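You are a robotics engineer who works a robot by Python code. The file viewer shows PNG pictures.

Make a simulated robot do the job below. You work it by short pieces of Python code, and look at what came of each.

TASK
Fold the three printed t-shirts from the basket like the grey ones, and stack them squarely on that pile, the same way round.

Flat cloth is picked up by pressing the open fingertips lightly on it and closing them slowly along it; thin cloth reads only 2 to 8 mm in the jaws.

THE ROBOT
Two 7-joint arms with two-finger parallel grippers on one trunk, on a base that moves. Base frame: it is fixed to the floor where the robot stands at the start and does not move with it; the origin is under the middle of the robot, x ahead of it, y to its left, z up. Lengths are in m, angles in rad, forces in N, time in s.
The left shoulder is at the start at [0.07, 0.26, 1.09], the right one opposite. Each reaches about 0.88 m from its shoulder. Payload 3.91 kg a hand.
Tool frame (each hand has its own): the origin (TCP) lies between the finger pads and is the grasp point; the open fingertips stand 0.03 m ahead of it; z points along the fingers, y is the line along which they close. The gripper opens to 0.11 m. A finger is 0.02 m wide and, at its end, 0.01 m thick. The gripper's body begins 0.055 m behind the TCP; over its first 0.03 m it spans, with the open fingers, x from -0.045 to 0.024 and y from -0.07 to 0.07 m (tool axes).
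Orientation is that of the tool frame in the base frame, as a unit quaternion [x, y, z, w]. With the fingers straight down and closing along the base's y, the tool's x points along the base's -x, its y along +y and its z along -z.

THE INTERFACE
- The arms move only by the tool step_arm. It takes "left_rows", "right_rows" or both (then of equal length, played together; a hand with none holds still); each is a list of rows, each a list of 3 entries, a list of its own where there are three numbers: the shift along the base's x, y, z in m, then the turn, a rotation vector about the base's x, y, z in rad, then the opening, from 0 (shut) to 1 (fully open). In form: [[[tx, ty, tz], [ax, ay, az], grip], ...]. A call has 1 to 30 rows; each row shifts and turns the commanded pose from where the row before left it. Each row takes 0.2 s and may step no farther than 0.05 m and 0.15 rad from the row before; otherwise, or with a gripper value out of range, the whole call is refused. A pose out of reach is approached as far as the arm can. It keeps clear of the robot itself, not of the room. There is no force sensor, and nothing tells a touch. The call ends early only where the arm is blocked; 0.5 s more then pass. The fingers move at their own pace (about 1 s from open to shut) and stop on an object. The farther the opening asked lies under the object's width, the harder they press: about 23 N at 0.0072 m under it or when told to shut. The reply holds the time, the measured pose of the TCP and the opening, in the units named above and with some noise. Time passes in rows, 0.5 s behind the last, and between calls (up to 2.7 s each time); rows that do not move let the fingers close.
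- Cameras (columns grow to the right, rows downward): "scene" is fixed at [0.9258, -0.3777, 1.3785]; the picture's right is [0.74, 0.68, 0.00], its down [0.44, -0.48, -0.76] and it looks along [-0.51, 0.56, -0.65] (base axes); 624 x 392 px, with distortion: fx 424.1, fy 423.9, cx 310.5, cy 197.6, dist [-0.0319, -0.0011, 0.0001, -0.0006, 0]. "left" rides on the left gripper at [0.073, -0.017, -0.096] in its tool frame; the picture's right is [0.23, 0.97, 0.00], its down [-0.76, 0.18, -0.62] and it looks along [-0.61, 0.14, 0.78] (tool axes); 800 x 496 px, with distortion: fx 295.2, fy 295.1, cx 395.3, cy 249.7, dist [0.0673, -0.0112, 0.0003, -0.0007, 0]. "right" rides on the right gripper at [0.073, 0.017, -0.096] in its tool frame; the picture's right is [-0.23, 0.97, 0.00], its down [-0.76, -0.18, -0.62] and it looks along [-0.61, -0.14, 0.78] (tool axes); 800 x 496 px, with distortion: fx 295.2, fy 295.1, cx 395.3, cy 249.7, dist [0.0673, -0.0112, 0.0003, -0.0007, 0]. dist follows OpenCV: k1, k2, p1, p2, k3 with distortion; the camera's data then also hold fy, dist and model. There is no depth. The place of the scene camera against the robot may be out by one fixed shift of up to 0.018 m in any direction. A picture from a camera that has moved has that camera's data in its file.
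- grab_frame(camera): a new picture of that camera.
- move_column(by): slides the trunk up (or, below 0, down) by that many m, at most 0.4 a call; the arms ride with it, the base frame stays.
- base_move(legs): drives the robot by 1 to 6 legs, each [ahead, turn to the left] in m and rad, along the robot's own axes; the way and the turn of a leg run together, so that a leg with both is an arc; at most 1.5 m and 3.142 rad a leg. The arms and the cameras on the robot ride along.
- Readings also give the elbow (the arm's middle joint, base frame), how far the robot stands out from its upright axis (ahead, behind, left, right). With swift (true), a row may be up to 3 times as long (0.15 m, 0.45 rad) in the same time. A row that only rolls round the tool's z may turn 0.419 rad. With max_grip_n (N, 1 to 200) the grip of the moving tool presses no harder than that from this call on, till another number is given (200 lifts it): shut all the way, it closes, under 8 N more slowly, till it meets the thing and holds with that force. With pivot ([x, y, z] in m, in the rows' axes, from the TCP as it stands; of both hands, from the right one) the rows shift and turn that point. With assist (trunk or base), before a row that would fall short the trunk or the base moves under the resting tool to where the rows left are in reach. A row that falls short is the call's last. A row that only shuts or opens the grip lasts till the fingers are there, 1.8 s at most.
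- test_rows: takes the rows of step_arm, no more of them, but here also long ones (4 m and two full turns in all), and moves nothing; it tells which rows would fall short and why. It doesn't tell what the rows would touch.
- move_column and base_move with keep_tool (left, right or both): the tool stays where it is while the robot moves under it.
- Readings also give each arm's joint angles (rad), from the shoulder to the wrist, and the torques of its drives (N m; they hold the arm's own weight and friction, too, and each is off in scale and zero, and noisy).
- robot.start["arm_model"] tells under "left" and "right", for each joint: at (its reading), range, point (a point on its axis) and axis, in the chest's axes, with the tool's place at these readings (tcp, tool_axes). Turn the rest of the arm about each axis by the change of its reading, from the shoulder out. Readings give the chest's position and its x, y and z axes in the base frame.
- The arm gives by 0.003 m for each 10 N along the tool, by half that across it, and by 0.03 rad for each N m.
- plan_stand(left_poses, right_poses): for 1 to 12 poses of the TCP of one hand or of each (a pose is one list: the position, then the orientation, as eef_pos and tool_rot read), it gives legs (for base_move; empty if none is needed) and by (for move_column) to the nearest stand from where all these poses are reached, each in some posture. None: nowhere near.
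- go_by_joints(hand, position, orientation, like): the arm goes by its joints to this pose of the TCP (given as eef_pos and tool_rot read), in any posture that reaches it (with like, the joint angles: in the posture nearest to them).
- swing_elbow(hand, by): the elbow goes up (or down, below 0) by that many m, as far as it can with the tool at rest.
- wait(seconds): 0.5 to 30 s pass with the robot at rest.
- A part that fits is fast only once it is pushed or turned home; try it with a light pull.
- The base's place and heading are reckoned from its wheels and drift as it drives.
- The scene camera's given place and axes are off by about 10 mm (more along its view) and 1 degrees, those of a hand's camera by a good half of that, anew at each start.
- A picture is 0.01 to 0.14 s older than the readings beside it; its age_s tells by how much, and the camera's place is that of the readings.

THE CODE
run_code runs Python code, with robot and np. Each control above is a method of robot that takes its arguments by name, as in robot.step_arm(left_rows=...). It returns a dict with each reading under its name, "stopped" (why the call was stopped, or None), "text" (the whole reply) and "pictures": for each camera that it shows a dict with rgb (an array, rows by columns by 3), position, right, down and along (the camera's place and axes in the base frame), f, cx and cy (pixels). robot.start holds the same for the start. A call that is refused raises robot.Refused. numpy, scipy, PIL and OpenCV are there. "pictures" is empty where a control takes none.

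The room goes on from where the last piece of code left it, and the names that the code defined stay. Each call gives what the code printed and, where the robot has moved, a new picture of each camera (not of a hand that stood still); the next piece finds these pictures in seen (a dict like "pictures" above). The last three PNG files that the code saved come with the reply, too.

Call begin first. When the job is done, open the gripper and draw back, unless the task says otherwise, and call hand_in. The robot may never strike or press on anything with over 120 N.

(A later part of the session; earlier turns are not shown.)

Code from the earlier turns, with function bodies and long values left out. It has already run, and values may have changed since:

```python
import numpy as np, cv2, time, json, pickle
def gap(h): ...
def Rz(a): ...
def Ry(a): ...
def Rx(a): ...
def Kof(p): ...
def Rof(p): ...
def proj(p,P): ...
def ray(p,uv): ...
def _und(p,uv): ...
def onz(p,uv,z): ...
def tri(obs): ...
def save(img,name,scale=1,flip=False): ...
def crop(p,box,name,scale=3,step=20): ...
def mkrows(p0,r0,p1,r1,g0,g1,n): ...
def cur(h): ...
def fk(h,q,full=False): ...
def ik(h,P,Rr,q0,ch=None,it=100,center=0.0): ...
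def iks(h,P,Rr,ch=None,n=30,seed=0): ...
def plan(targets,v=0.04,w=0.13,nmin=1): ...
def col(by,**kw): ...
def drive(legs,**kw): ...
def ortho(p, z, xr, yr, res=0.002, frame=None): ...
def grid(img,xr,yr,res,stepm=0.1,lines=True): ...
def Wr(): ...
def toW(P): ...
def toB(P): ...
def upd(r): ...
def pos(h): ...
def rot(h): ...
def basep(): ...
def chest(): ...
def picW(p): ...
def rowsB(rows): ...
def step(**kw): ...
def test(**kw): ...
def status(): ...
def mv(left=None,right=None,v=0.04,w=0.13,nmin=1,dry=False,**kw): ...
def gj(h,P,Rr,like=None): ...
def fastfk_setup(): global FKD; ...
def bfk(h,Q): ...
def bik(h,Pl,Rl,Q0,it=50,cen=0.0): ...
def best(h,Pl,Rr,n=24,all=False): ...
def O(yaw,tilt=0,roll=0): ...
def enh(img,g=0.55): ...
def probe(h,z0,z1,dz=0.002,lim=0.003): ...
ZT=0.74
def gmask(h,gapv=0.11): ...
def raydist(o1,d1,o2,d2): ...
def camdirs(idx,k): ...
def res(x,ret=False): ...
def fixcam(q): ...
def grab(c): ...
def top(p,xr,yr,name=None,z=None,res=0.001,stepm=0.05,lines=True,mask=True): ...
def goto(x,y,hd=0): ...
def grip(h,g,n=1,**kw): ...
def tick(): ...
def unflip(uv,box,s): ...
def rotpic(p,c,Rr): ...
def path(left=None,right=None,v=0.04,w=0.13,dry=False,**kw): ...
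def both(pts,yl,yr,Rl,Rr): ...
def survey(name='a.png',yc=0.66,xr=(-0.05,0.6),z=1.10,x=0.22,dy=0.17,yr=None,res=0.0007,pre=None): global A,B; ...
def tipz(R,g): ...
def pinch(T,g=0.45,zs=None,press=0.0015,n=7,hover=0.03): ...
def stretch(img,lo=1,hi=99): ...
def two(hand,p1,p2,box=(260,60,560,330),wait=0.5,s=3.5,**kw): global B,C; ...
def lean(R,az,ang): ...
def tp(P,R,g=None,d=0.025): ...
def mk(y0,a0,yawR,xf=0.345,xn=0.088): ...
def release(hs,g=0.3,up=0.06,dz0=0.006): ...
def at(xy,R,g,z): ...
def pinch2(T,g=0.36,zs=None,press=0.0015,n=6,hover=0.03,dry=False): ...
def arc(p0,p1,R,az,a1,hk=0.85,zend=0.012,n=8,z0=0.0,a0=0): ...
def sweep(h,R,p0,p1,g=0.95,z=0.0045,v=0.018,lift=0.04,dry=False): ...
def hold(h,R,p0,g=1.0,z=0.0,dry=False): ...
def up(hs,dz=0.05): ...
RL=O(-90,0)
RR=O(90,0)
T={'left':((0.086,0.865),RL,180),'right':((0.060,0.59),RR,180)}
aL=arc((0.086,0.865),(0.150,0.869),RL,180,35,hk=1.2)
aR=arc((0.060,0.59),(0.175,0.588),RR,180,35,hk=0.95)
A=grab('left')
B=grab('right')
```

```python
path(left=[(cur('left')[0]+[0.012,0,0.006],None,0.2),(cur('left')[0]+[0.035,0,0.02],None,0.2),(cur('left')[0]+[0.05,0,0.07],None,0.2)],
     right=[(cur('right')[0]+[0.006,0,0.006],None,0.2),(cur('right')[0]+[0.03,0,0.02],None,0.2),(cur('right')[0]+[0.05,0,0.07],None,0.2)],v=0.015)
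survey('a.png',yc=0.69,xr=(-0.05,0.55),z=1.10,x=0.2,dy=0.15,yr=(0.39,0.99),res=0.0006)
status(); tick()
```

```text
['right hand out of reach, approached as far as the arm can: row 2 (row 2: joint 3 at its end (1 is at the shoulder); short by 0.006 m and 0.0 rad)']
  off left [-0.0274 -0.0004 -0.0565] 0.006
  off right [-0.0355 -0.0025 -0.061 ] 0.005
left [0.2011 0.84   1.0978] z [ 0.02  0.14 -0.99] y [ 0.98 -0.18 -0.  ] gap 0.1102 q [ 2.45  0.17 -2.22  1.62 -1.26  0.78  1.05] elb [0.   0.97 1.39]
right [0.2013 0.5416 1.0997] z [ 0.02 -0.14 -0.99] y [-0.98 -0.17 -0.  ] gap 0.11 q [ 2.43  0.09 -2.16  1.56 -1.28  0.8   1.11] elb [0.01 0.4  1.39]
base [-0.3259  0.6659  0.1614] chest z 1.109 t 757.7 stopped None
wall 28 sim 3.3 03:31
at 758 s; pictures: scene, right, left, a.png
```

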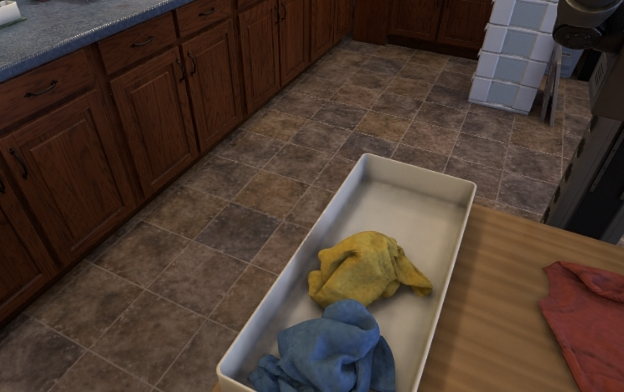

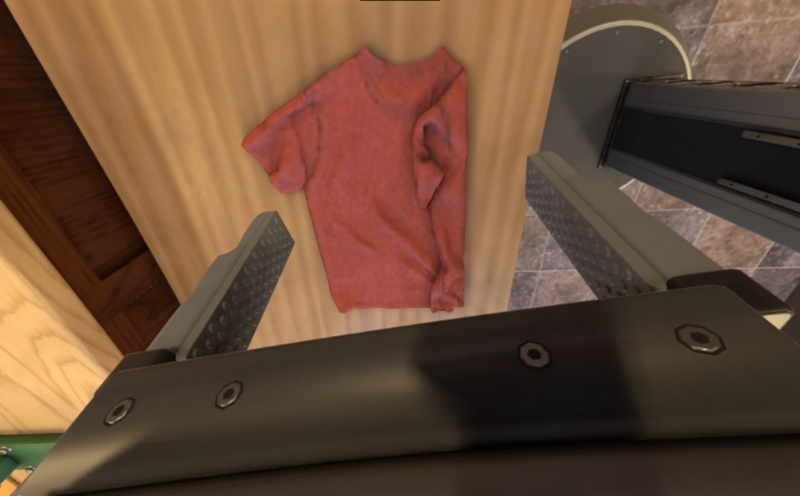

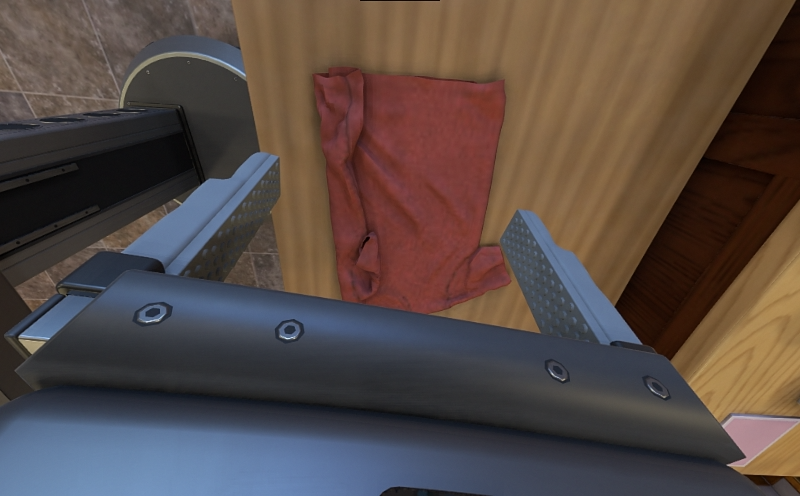

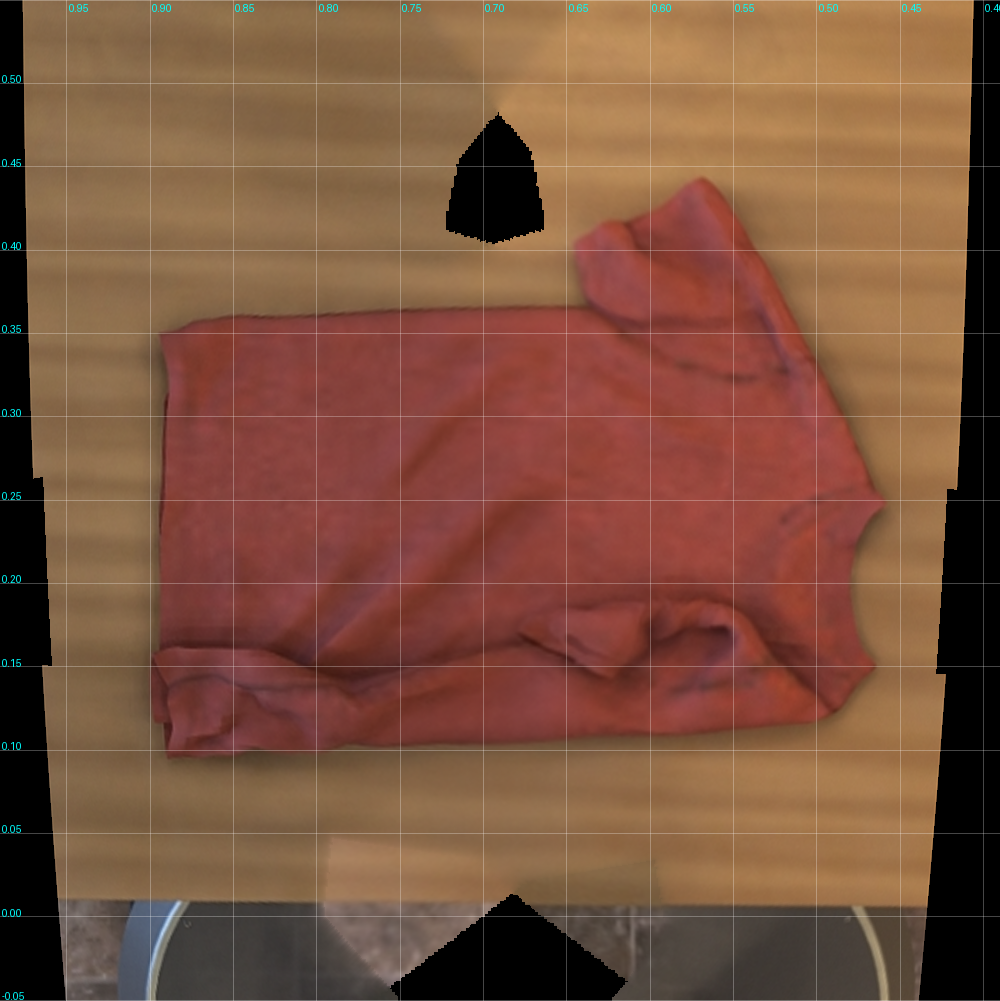

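```python
def sweep2(T,v=0.015,lift=0.04,dry=False):
    W_={}
    for h,(R,p0,p1,g,z) in T.items():
        a=at(p0,R,g,ZT+z); b=at(p1,R,g,ZT+z)
        W_[h]=[(a+[0,0,0.06],R,g),(a+[0,0,0.015],R,g),(a,R,g),(b,R,g),(b+[0,0,lift],R,g)]
    return path(**W_,v=[0.048,0.025,0.008,v,0.025],w=0.145,dry=dry)
T={'left':(O(-175,0),(0.118,0.845),(0.20,0.845),0.5,0.007),'right':(O(175,0),(0.125,0.605),(0.27,0.60),0.45,0.009)}
if sweep2(T,dry=True): sweep2(T)
survey('a.png',yc=0.69,xr=(-0.05,0.55),z=1.10,x=0.2,dy=0.15,yr=(0.39,0.99),res=0.0006)
status(); tick()
```

```text
26 rows; every row is in reach
left [0.1994 0.8404 1.0995] z [ 0.03  0.14 -0.99] y [ 0.98 -0.18  0.  ] gap 0.11 q [ 2.44  0.18 -2.19  1.62 -1.29  0.76  1.05] elb [0.   0.97 1.38]
right [0.1993 0.541  1.1019] z [ 0.03 -0.13 -0.99] y [-0.98 -0.17 -0.  ] gap 0.1096 q [ 2.44  0.09 -2.18  1.58 -1.25  0.81  1.14] elb [0.01 0.4  1.39]
base [-0.3259  0.6659  0.1614] chest z 1.1102 t 766.7 stopped None
wall 51 sim 9.0 03:32
at 767 s; pictures: scene, a.png
```

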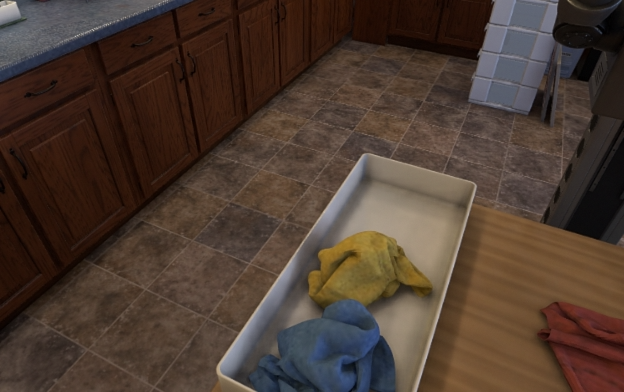

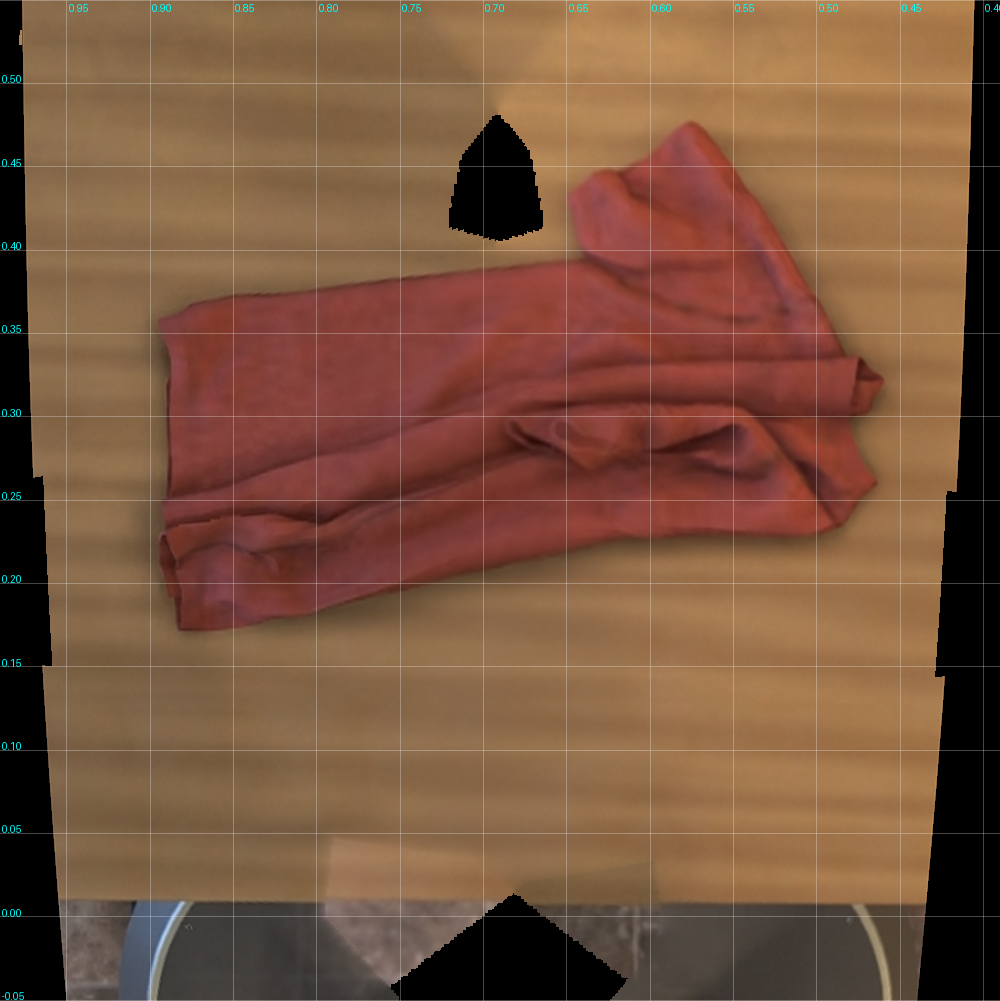

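```python
T={'left':(O(-175,0),(0.200,0.84),(0.110,0.84),0.5,0.005),'right':(O(175,0),(0.252,0.605),(0.115,0.605),0.45,0.006)}
if sweep2(T,dry=True): sweep2(T)
survey('a.png',yc=0.69,xr=(-0.05,0.55),z=1.10,x=0.2,dy=0.15,yr=(0.39,0.99),res=0.0006)
status(); tick()
```

```text
26 rows; every row is in reach
left [0.2011 0.8397 1.0995] z [ 0.02  0.14 -0.99] y [ 0.98 -0.18 -0.  ] gap 0.1097 q [ 2.44  0.18 -2.19  1.62 -1.29  0.77  1.04] elb [0.   0.97 1.39]
right [0.2004 0.5399 1.1002] z [ 0.03 -0.13 -0.99] y [-0.99 -0.17 -0.01] gap 0.1103 q [ 2.45  0.09 -2.18  1.58 -1.24  0.82  1.14] elb [0.01 0.4  1.39]
base [-0.3259  0.6659  0.1614] chest z 1.1089 t 775.3 stopped None
wall 42 sim 8.6 03:32
at 775 s; pictures: scene, a.png
```

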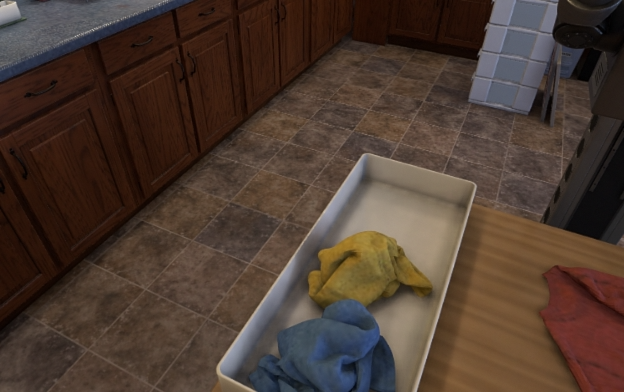

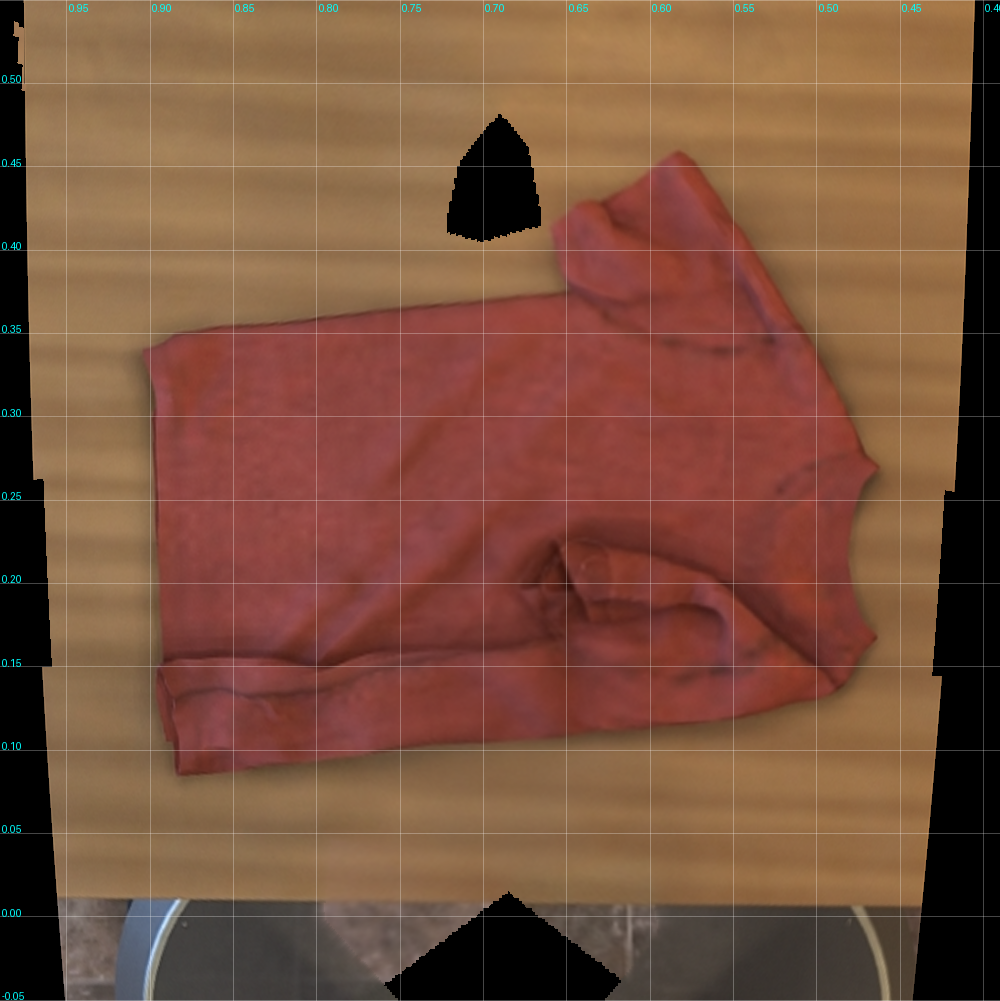

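```python
path(left=[([0.15,0.93,0.90],O(-100,10),1.0)],right=[([0.20,0.60,0.88],O(100,5),1.0)],v=0.048)
A=grab('left');B=grab('right'); save(enh(A['rgb'],0.8),'a.png',1.5,True); save(enh(B['rgb'],0.8),'b.png',1.5,True)
status(); tick()
```

```text
left [0.1494 0.9306 0.9004] z [-0.03 -0.17 -0.99] y [ 0.98 -0.18  0.  ] gap 0.1097 q [ 2.09  0.7  -2.18  2.04 -1.01  0.3   1.11] elb [0.02 1.15 1.24]
right [0.1991 0.599  0.8797] z [-0.02  0.09 -1.  ] y [-0.99 -0.17  0.  ] gap 0.1103 q [ 1.98  0.15 -2.12  1.72 -0.94  0.35  1.41] elb [0.11 0.38 1.24]
base [-0.3259  0.6659  0.1614] chest z 1.1085 t 776.8 stopped None
wall 17 sim 1.5 03:33
at 777 s; pictures: scene, right, left, a.png, b.png
```

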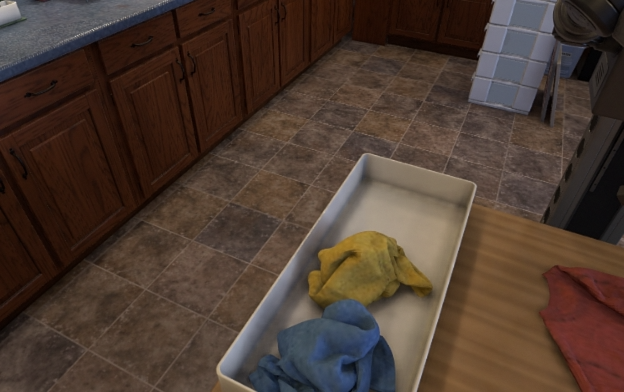

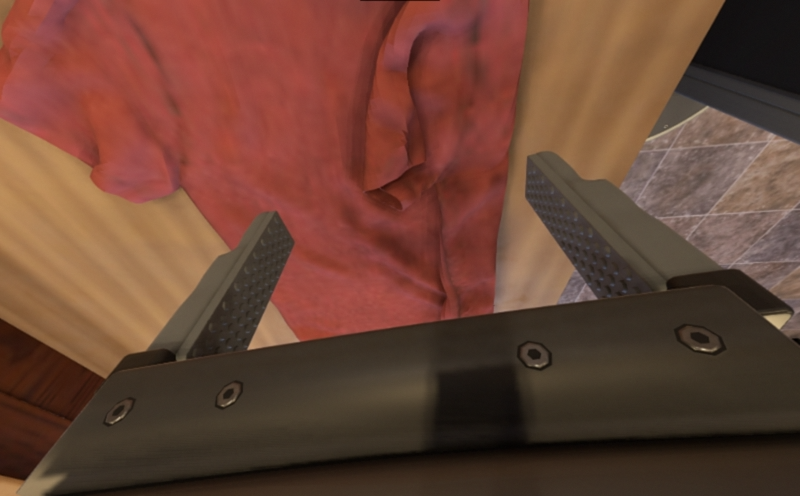

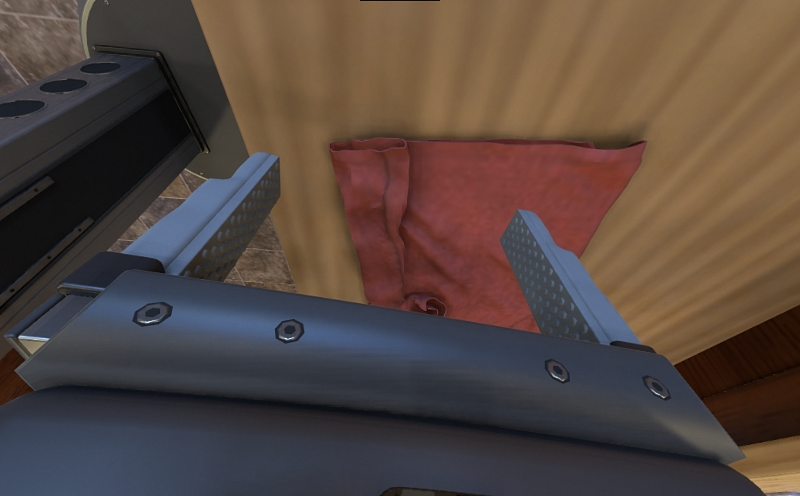

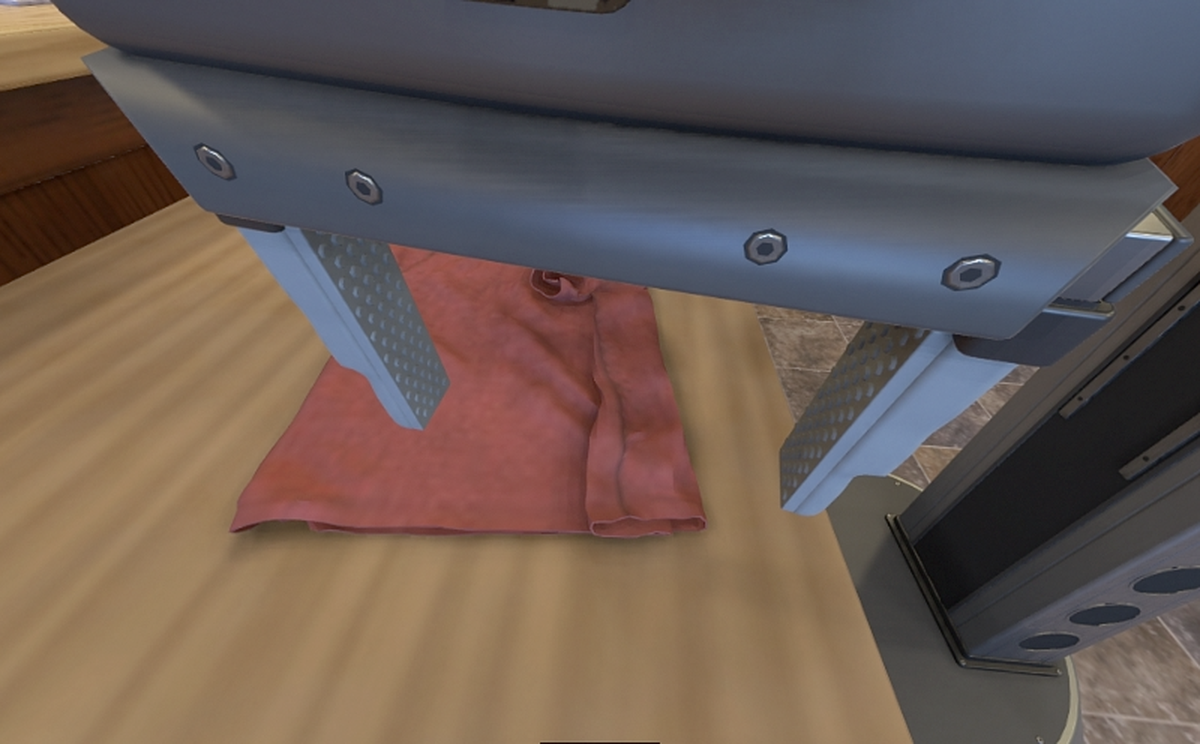

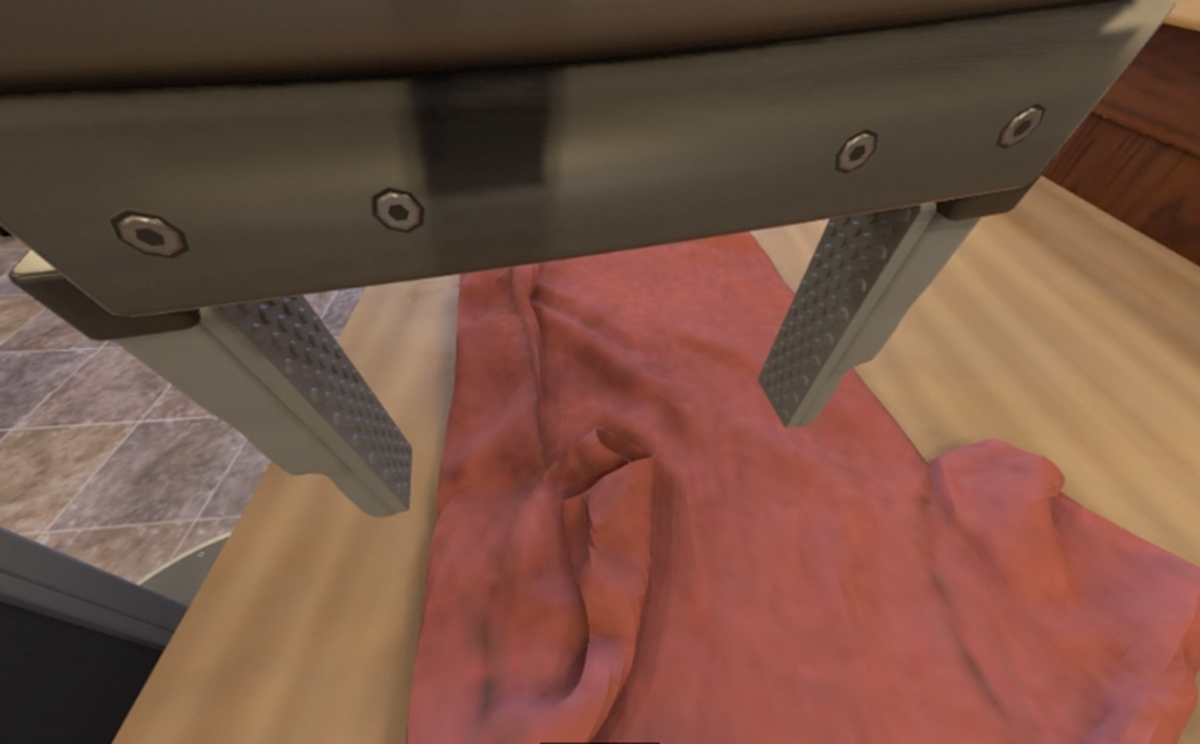

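```python
hold('left',O(-90,35),(0.165,0.705),g=0.6,z=0.002)
sweep('right',O(90,0),(0.160,0.628),(0.275,0.625),g=0.0,z=0.012,v=0.012)
B=grab('right'); save(enh(B['rgb'],0.8),'b.png',1.5,True)
up(['left'])
survey('a.png',yc=0.69,xr=(-0.05,0.55),z=1.10,x=0.2,dy=0.15,yr=(0.39,0.99),res=0.0006)
status(); tick()
```

```text
left [0.1992 0.8389 1.1014] z [ 0.03  0.14 -0.99] y [ 0.98 -0.18  0.  ] gap 0.1101 q [ 2.45  0.18 -2.2   1.62 -1.28  0.77  1.05] elb [0.   0.97 1.39]
right [0.1958 0.5395 1.1   ] z [ 0.02 -0.13 -0.99] y [-0.98 -0.17 -0.  ] gap 0.1097 q [ 2.44  0.1  -2.17  1.59 -1.25  0.81  1.14] elb [0.01 0.4  1.39]
base [-0.3259  0.6659  0.1614] chest z 1.1107 t 787.4 stopped None
wall 53 sim 10.6 03:33
at 787 s; pictures: scene, right, left, b.png, a.png
```

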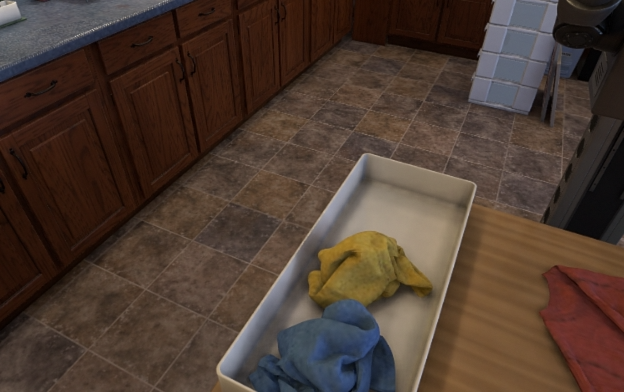

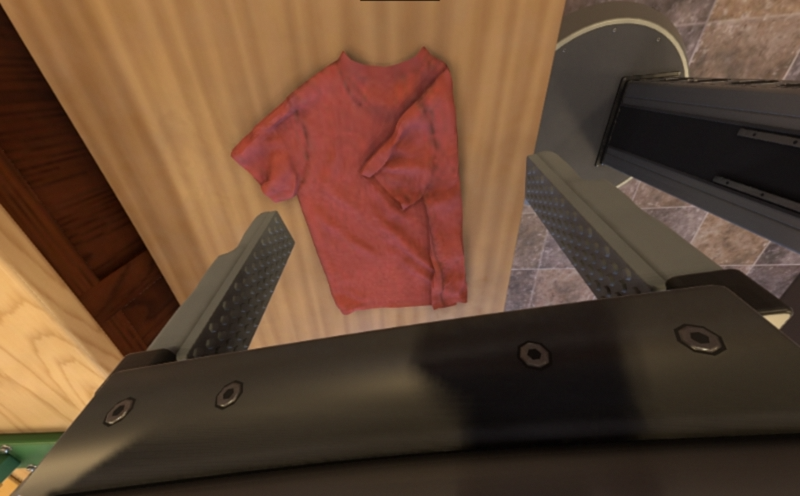

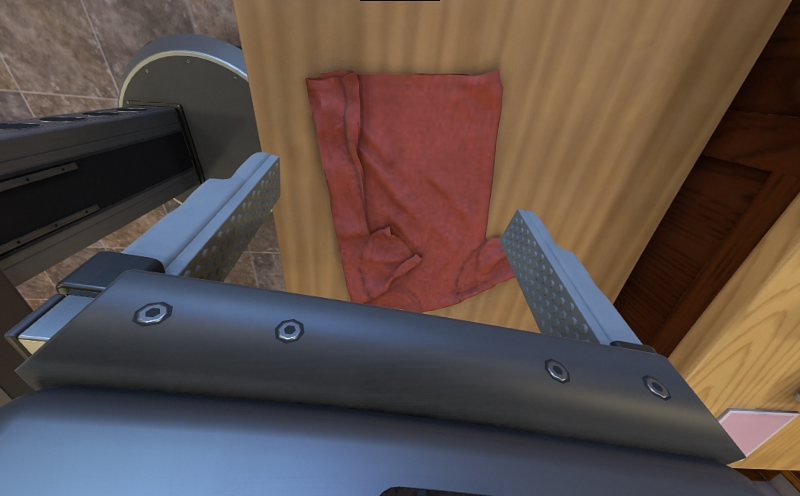

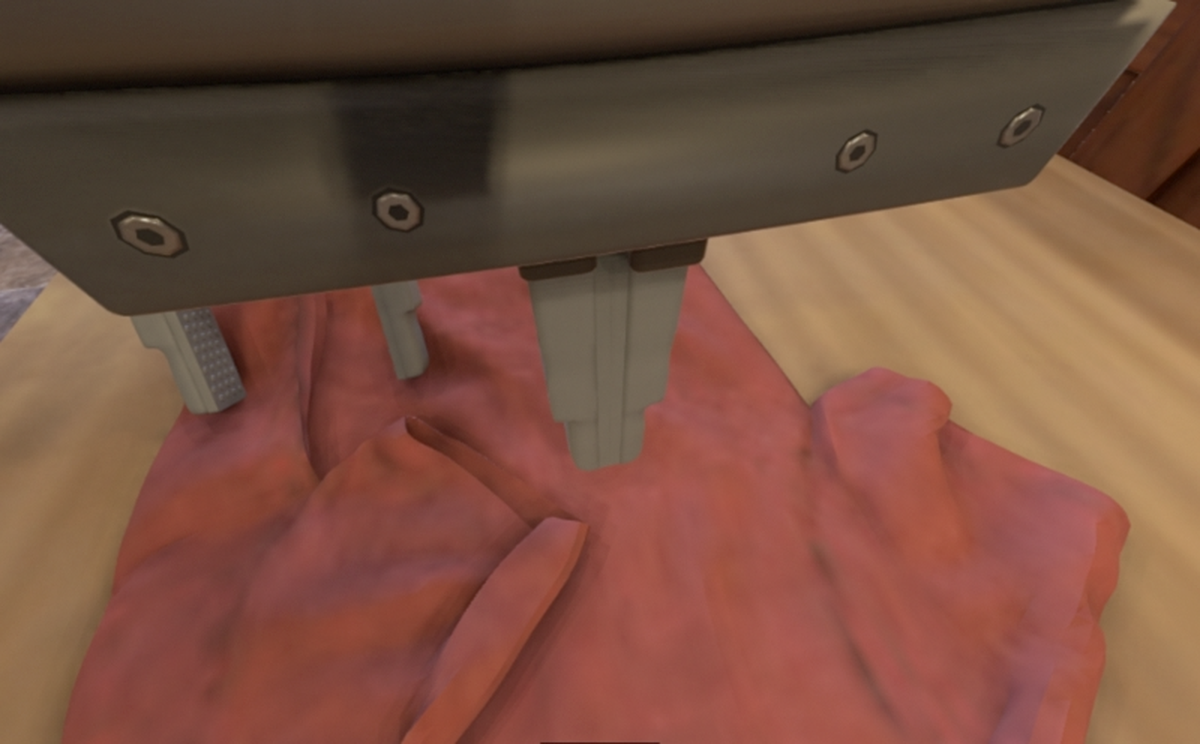

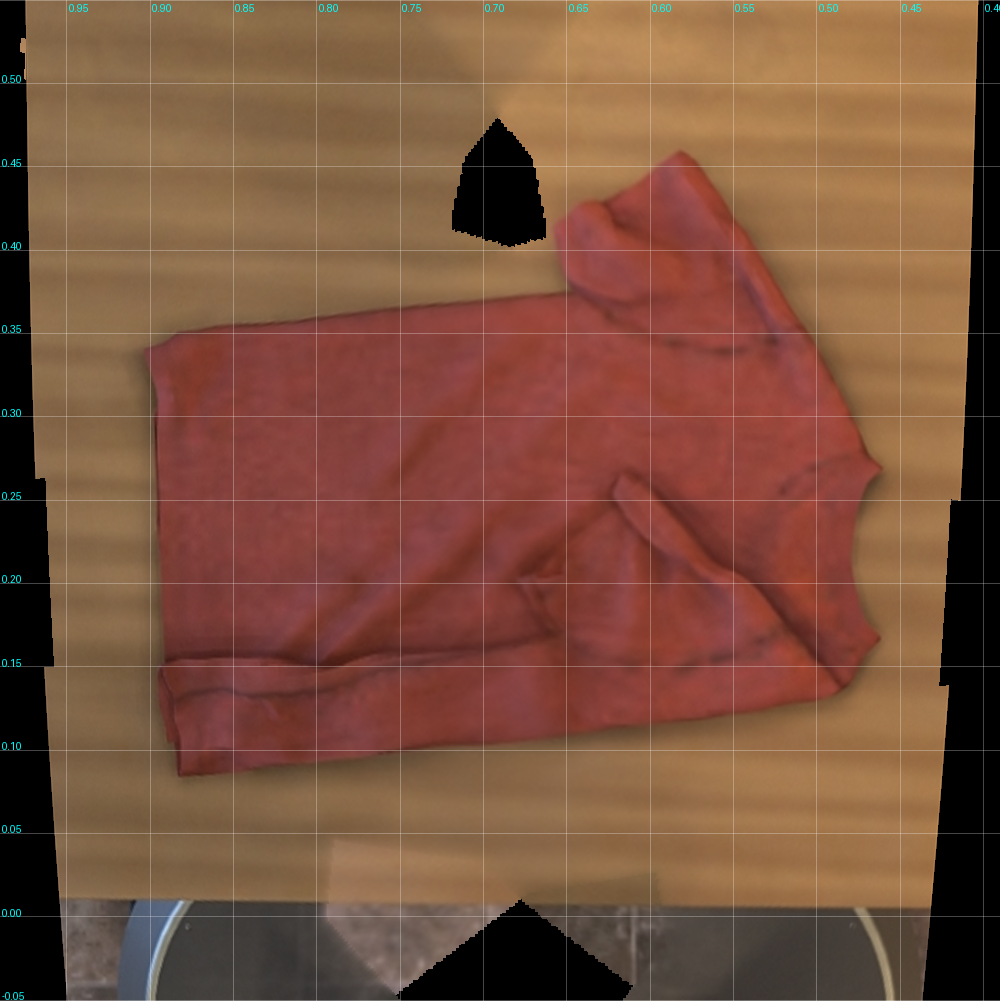

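```python
RL=O(-85,0);RR=O(210,-25)
T={'left':((0.312,0.866),RL,5),'right':((0.423,0.604),RR,None)}
G={'left':0.28,'right':0.36}
u_,d_=pinch2(T,g=G,dry=True)
aL=arc((0.312,0.866),(0.226,0.861),RL,5,40,hk=1.05,zend=0.012)
def arcR(p0,p1,Rf,hk=0.85,zend=0.012,n=8,z0=0.0):
    p0=np.array(p0,float);p1=np.array(p1,float); r=np.linalg.norm(p1-p0)/2; out=[]
    for i in range(1,n+1):
        t=np.pi*i/n; xy=p0+(p1-p0)*(1-np.cos(t))/2; z=ZT+z0+hk*r*np.sin(t)+(zend-z0)*i/n
        Ri=Rf(i/n); out.append((at(xy,Ri,0,z),Ri))
    return out
aR=arcR((0.423,0.604),(0.178,0.583),lambda s:O(210-45*s,-25-35*s),hk=0.8,zend=0.02)
path(left=u_['left']+[(d_['left'],RL)]+aL,right=u_['right']+[(d_['right'],RR)]+aR,dry=True)
```

```text
33 rows; right hand would fall short: row 16, 17 (row 16: joint 2, 5 at its end (1 is at the shoulder); short by 0.018 m and 0.052 rad; the last pose is in reach with the trunk moved by 0.05 m; with assist the robot looks for a place from which the rows are in reach)
at 787 s; pictures: scene
```

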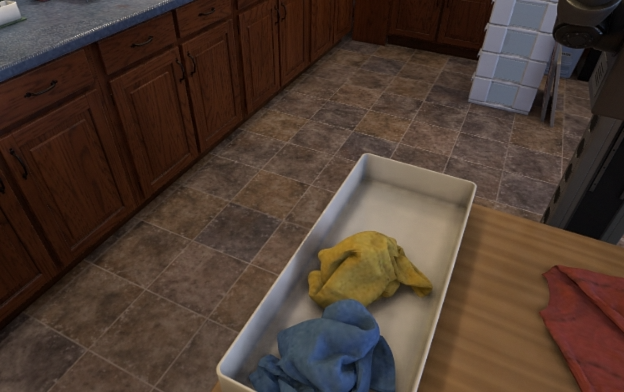

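```python
for dy_,dt in [(45,25),(30,25),(30,15),(45,15)]:
    aR=arcR((0.423,0.604),(0.178,0.583),lambda s:O(210-dy_*s,-25-dt*s),hk=0.8,zend=0.02)
    print(dy_,dt); path(left=u_['left']+[(d_['left'],RL)]+aL,right=u_['right']+[(d_['right'],RR)]+aR,dry=True)
```

```text
45 25
33 rows; right hand would fall short: row 17 (row 17: joint 2, 5 at its end (1 is at the shoulder); short by 0.01 m and 0.035 rad; another posture of the arm reaches the last pose; with assist the robot looks for a place from which the rows are in reach)
30 25
33 rows; every row is in reach
30 15
33 rows; every row is in reach
45 15
33 rows; every row is in reach
at 787 s; pictures: scene
```

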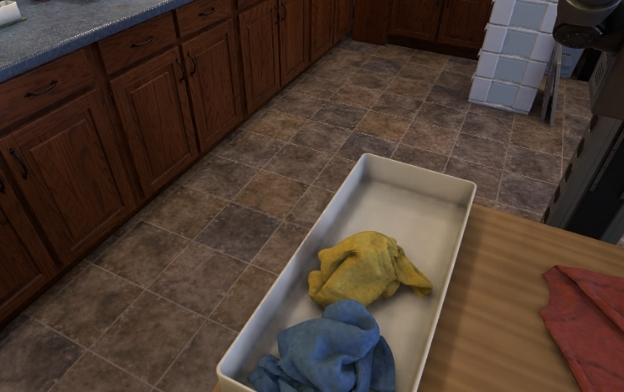

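```python
aR=arcR((0.423,0.604),(0.178,0.583),lambda s:O(210-30*s,-25-25*s),hk=0.8,zend=0.02)
pinch2(T,g=G)
path(left=aL[:4],right=aR[:4],v=0.025)
status(); tick()
```

```text
{'left': array([0.0001, 0.0018, 0.0027]), 'right': array([-0.    ,  0.0007,  0.0046])}
gap {'left': 0.0053, 'right': 0.0031}
left [0.2613 0.8648 0.8226] z [ 0.34  0.04 -0.94] y [0.93 0.08 0.35] gap 0.0052 q [ 1.82  0.39 -2.12  1.8  -1.05 -0.22  1.45] elb [0.1  1.05 1.18]
right [0.2812 0.5899 0.8784] z [ 0.58  0.16 -0.8 ] y [ 0.26 -0.97 -0.  ] gap 0.0031 q [ 1.86  0.26 -2.05  1.86 -0.93 -0.47 -0.28] elb [0.11 0.34 1.2 ]
base [-0.3259  0.6659  0.1614] chest z 1.1079 t 797.4 stopped None
wall 108 sim 10.0 03:35
at 797 s; pictures: scene, right, left
```

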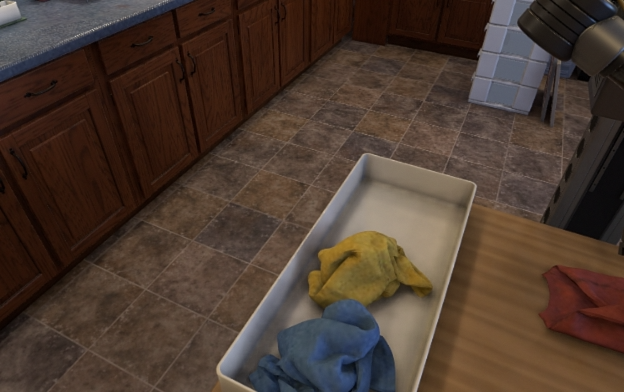

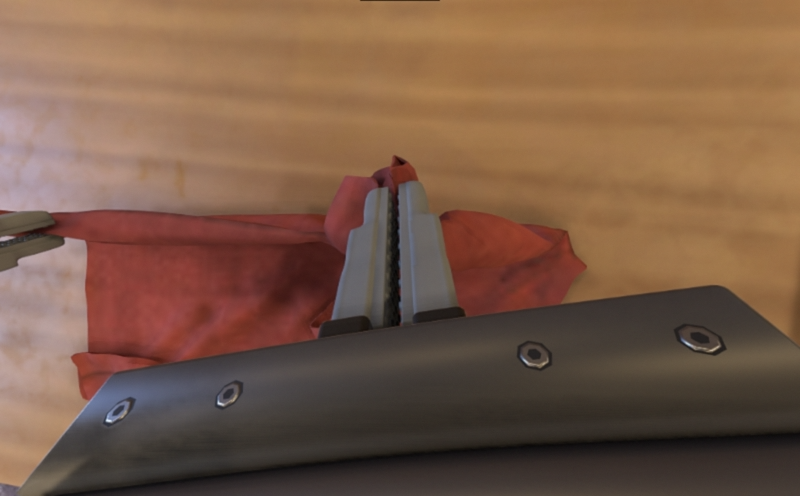

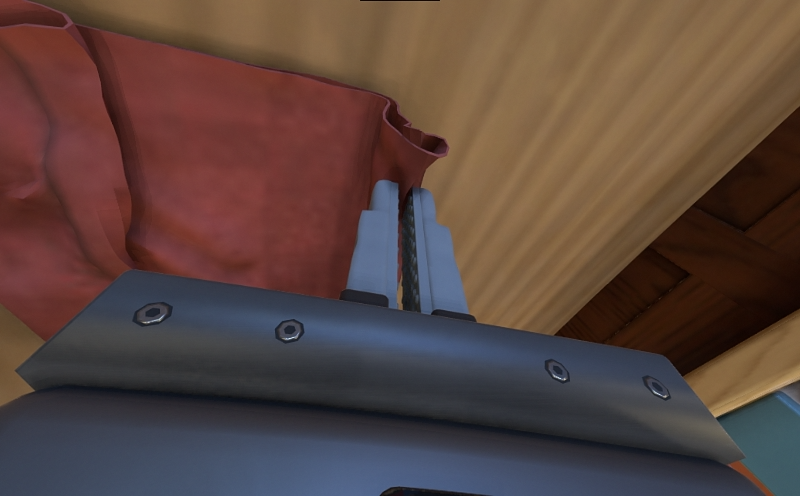

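```python
path(left=aL[4:],right=aR[4:],v=0.025)
A=grab('left');B=grab('right'); save(A['rgb'],'b.png'); save(B['rgb'],'c.png')
path(left=[(cur('left')[0]+[-0.008,0,0.006],None,0.2),(None,None,0.2),(cur('left')[0]+[-0.03,0,0.02],None,0.2),(cur('left')[0]+[-0.045,0,0.07],None,0.2)],
     right=[(cur('right')[0]+[0,0,0.003],None,0.3),(None,None,0.3),(cur('right')[0]+[-0.015,0,0.02],None,0.3),(cur('right')[0]+[-0.015,0,0.08],lean(cur('right')[1],180,15),0.3)],v=0.015)
survey('a.png',yc=0.69,xr=(-0.05,0.55),z=1.10,x=0.2,dy=0.15,yr=(0.39,0.99),res=0.0006)
status(); tick()
```

```text
['right hand out of reach, approached as far as the arm can: row 4 (row 4: joint 2, 5 at its end (1 is at the shoulder); short by 0.009 m and 0.0 rad)']
  off left [ 0.0167  0.0022 -0.0492] 0.007
  off right [ 0.006   0.0004 -0.0676] 0.255
left [0.1993 0.8396 1.1004] z [ 0.03  0.13 -0.99] y [ 0.98 -0.18  0.01] gap 0.1096 q [ 2.43  0.19 -2.18  1.64 -1.28  0.75  1.07] elb [0.01 0.97 1.39]
right [0.1987 0.5421 1.1018] z [ 0.02 -0.14 -0.99] y [-0.99 -0.17  0.  ] gap 0.1096 q [ 2.42  0.09 -2.16  1.57 -1.27  0.8   1.13] elb [0.02 0.4  1.39]
base [-0.326   0.6659  0.1614] chest z 1.1128 t 806.5 stopped None
wall 87 sim 9.1 03:37
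at 806 s; pictures: scene, right, left, b.png, c.png, a.png
```

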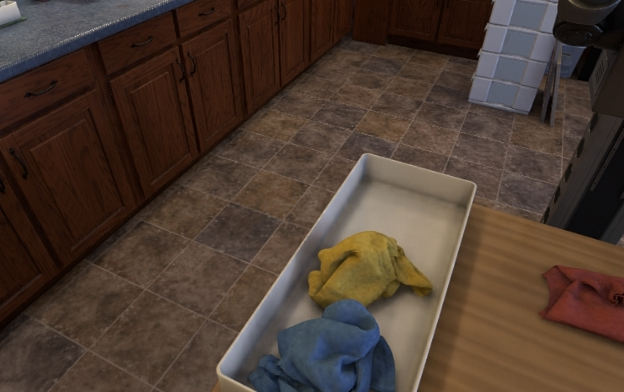

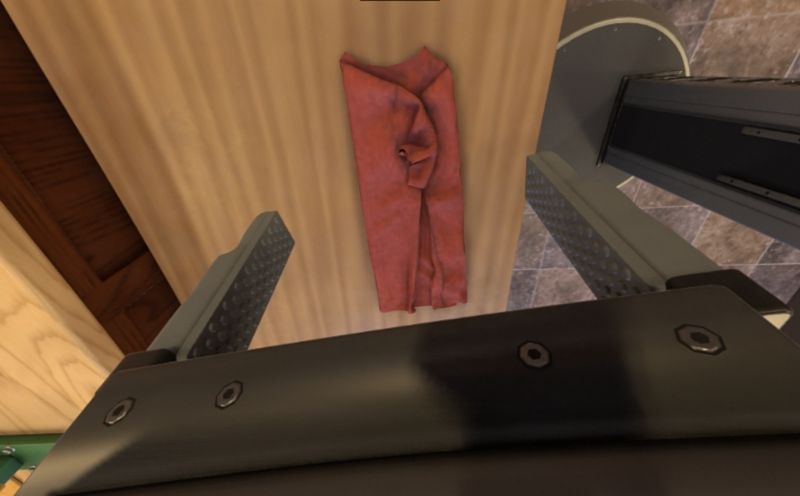

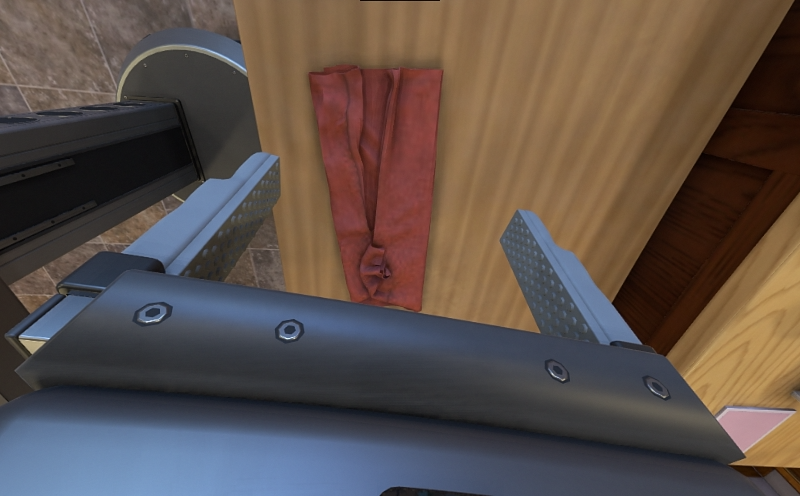

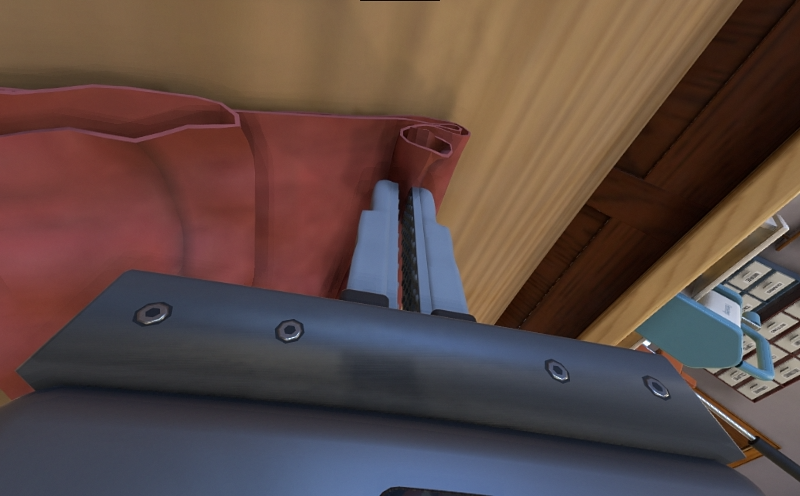

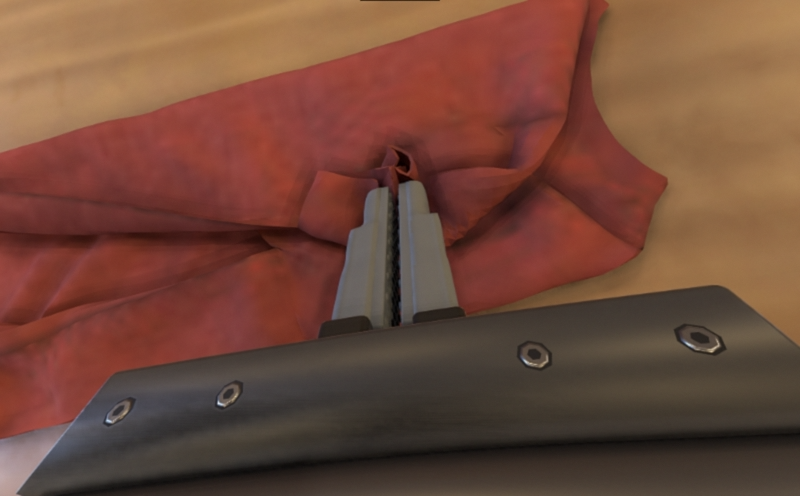

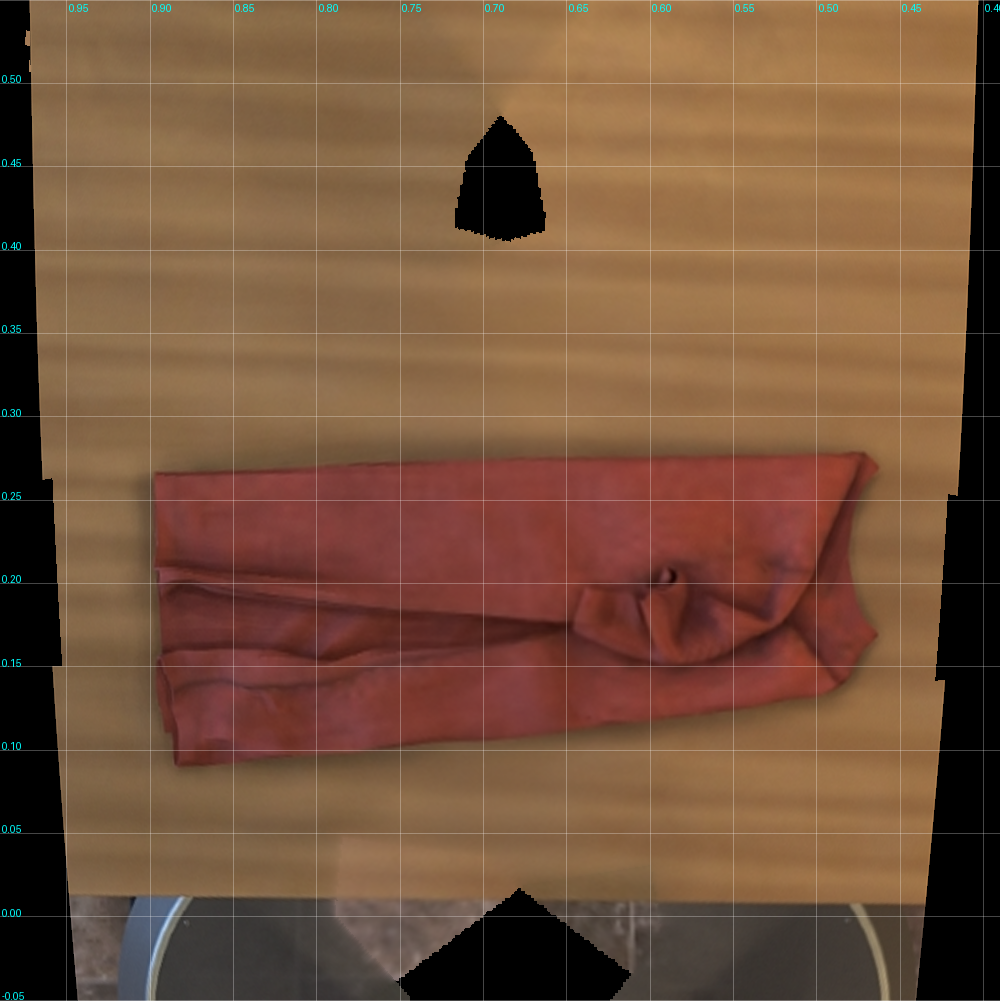

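```python
print(hold('right',O(90,35),(0.142,0.540),g=0.0,z=0.002,dry=True))
hold('right',O(90,35),(0.142,0.540),g=0.0,z=0.002)
ok=sweep('left',O(-90,30),(0.232,0.555),(0.287,0.56),g=0.0,z=0.007,v=0.008,dry=True)
if ok: sweep('left',O(-90,30),(0.232,0.555),(0.287,0.56),g=0.0,z=0.007,v=0.008)
up(['right'])
survey('a.png',yc=0.69,xr=(-0.05,0.55),z=1.10,x=0.2,dy=0.15,yr=(0.39,0.99),res=0.0006)
status(); tick()
```

```text
10 rows; every row is in reach
True
21 rows; every row is in reach
left [0.1985 0.8424 1.0998] z [ 0.02  0.13 -0.99] y [ 0.98 -0.18 -0.  ] gap 0.1096 q [ 2.47  0.18 -2.23  1.64 -1.24  0.79  1.06] elb [-0.01  0.97  1.39]
right [0.1985 0.5401 1.1017] z [ 0.02 -0.13 -0.99] y [-0.99 -0.17  0.  ] gap 0.1094 q [ 2.44  0.09 -2.16  1.56 -1.28  0.82  1.11] elb [0.01 0.4  1.38]
base [-0.326   0.6659  0.1614] chest z 1.106 t 817.6 stopped None
wall 74 sim 11.1 03:38
at 818 s; pictures: scene, a.png
```

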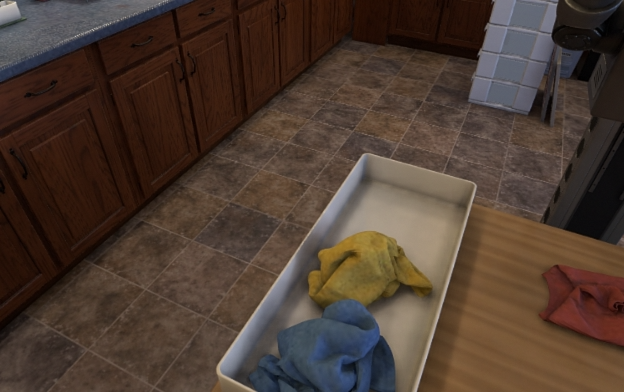

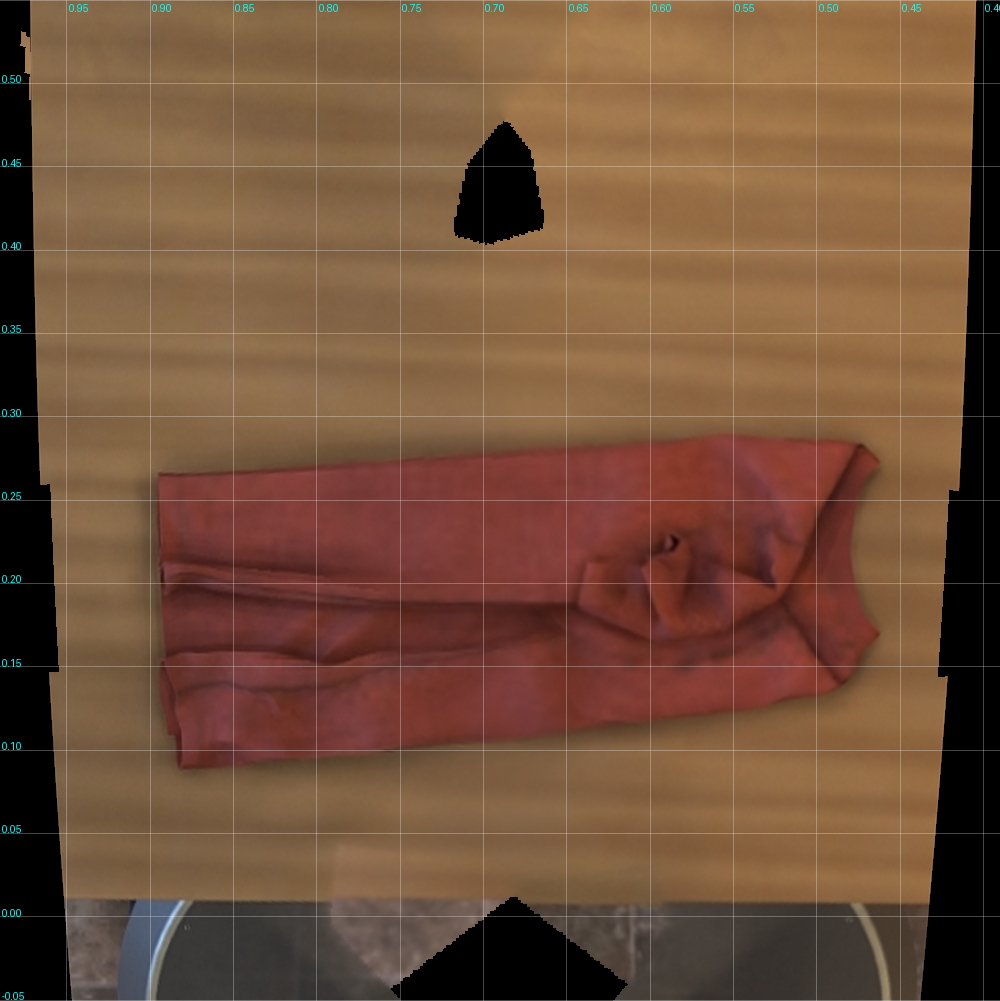

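```python
hold('right',O(90,35),(0.142,0.540),g=0.0,z=0.002)
sweep('left',O(-90,30),(0.258,0.55),(0.292,0.553),g=0.0,z=0.0035,v=0.008)
up(['right'])
survey('a.png',yc=0.69,xr=(-0.05,0.55),z=1.10,x=0.2,dy=0.15,yr=(0.39,0.99),res=0.0006)
status(); tick()
```

```text
left [0.2005 0.8375 1.0975] z [ 0.03  0.13 -0.99] y [ 0.98 -0.18  0.  ] gap 0.11 q [ 2.48  0.16 -2.25  1.63 -1.21  0.8   1.07] elb [-0.    0.97  1.39]
right [0.1995 0.5418 1.0998] z [ 0.02 -0.14 -0.99] y [-0.99 -0.17  0.  ] gap 0.1102 q [ 2.45  0.08 -2.18  1.56 -1.26  0.83  1.13] elb [0.01 0.4  1.38]
base [-0.3259  0.6659  0.1614] chest z 1.1045 t 829.3 stopped None
wall 52 sim 11.7 03:39
at 829 s; pictures: scene, a.png
```

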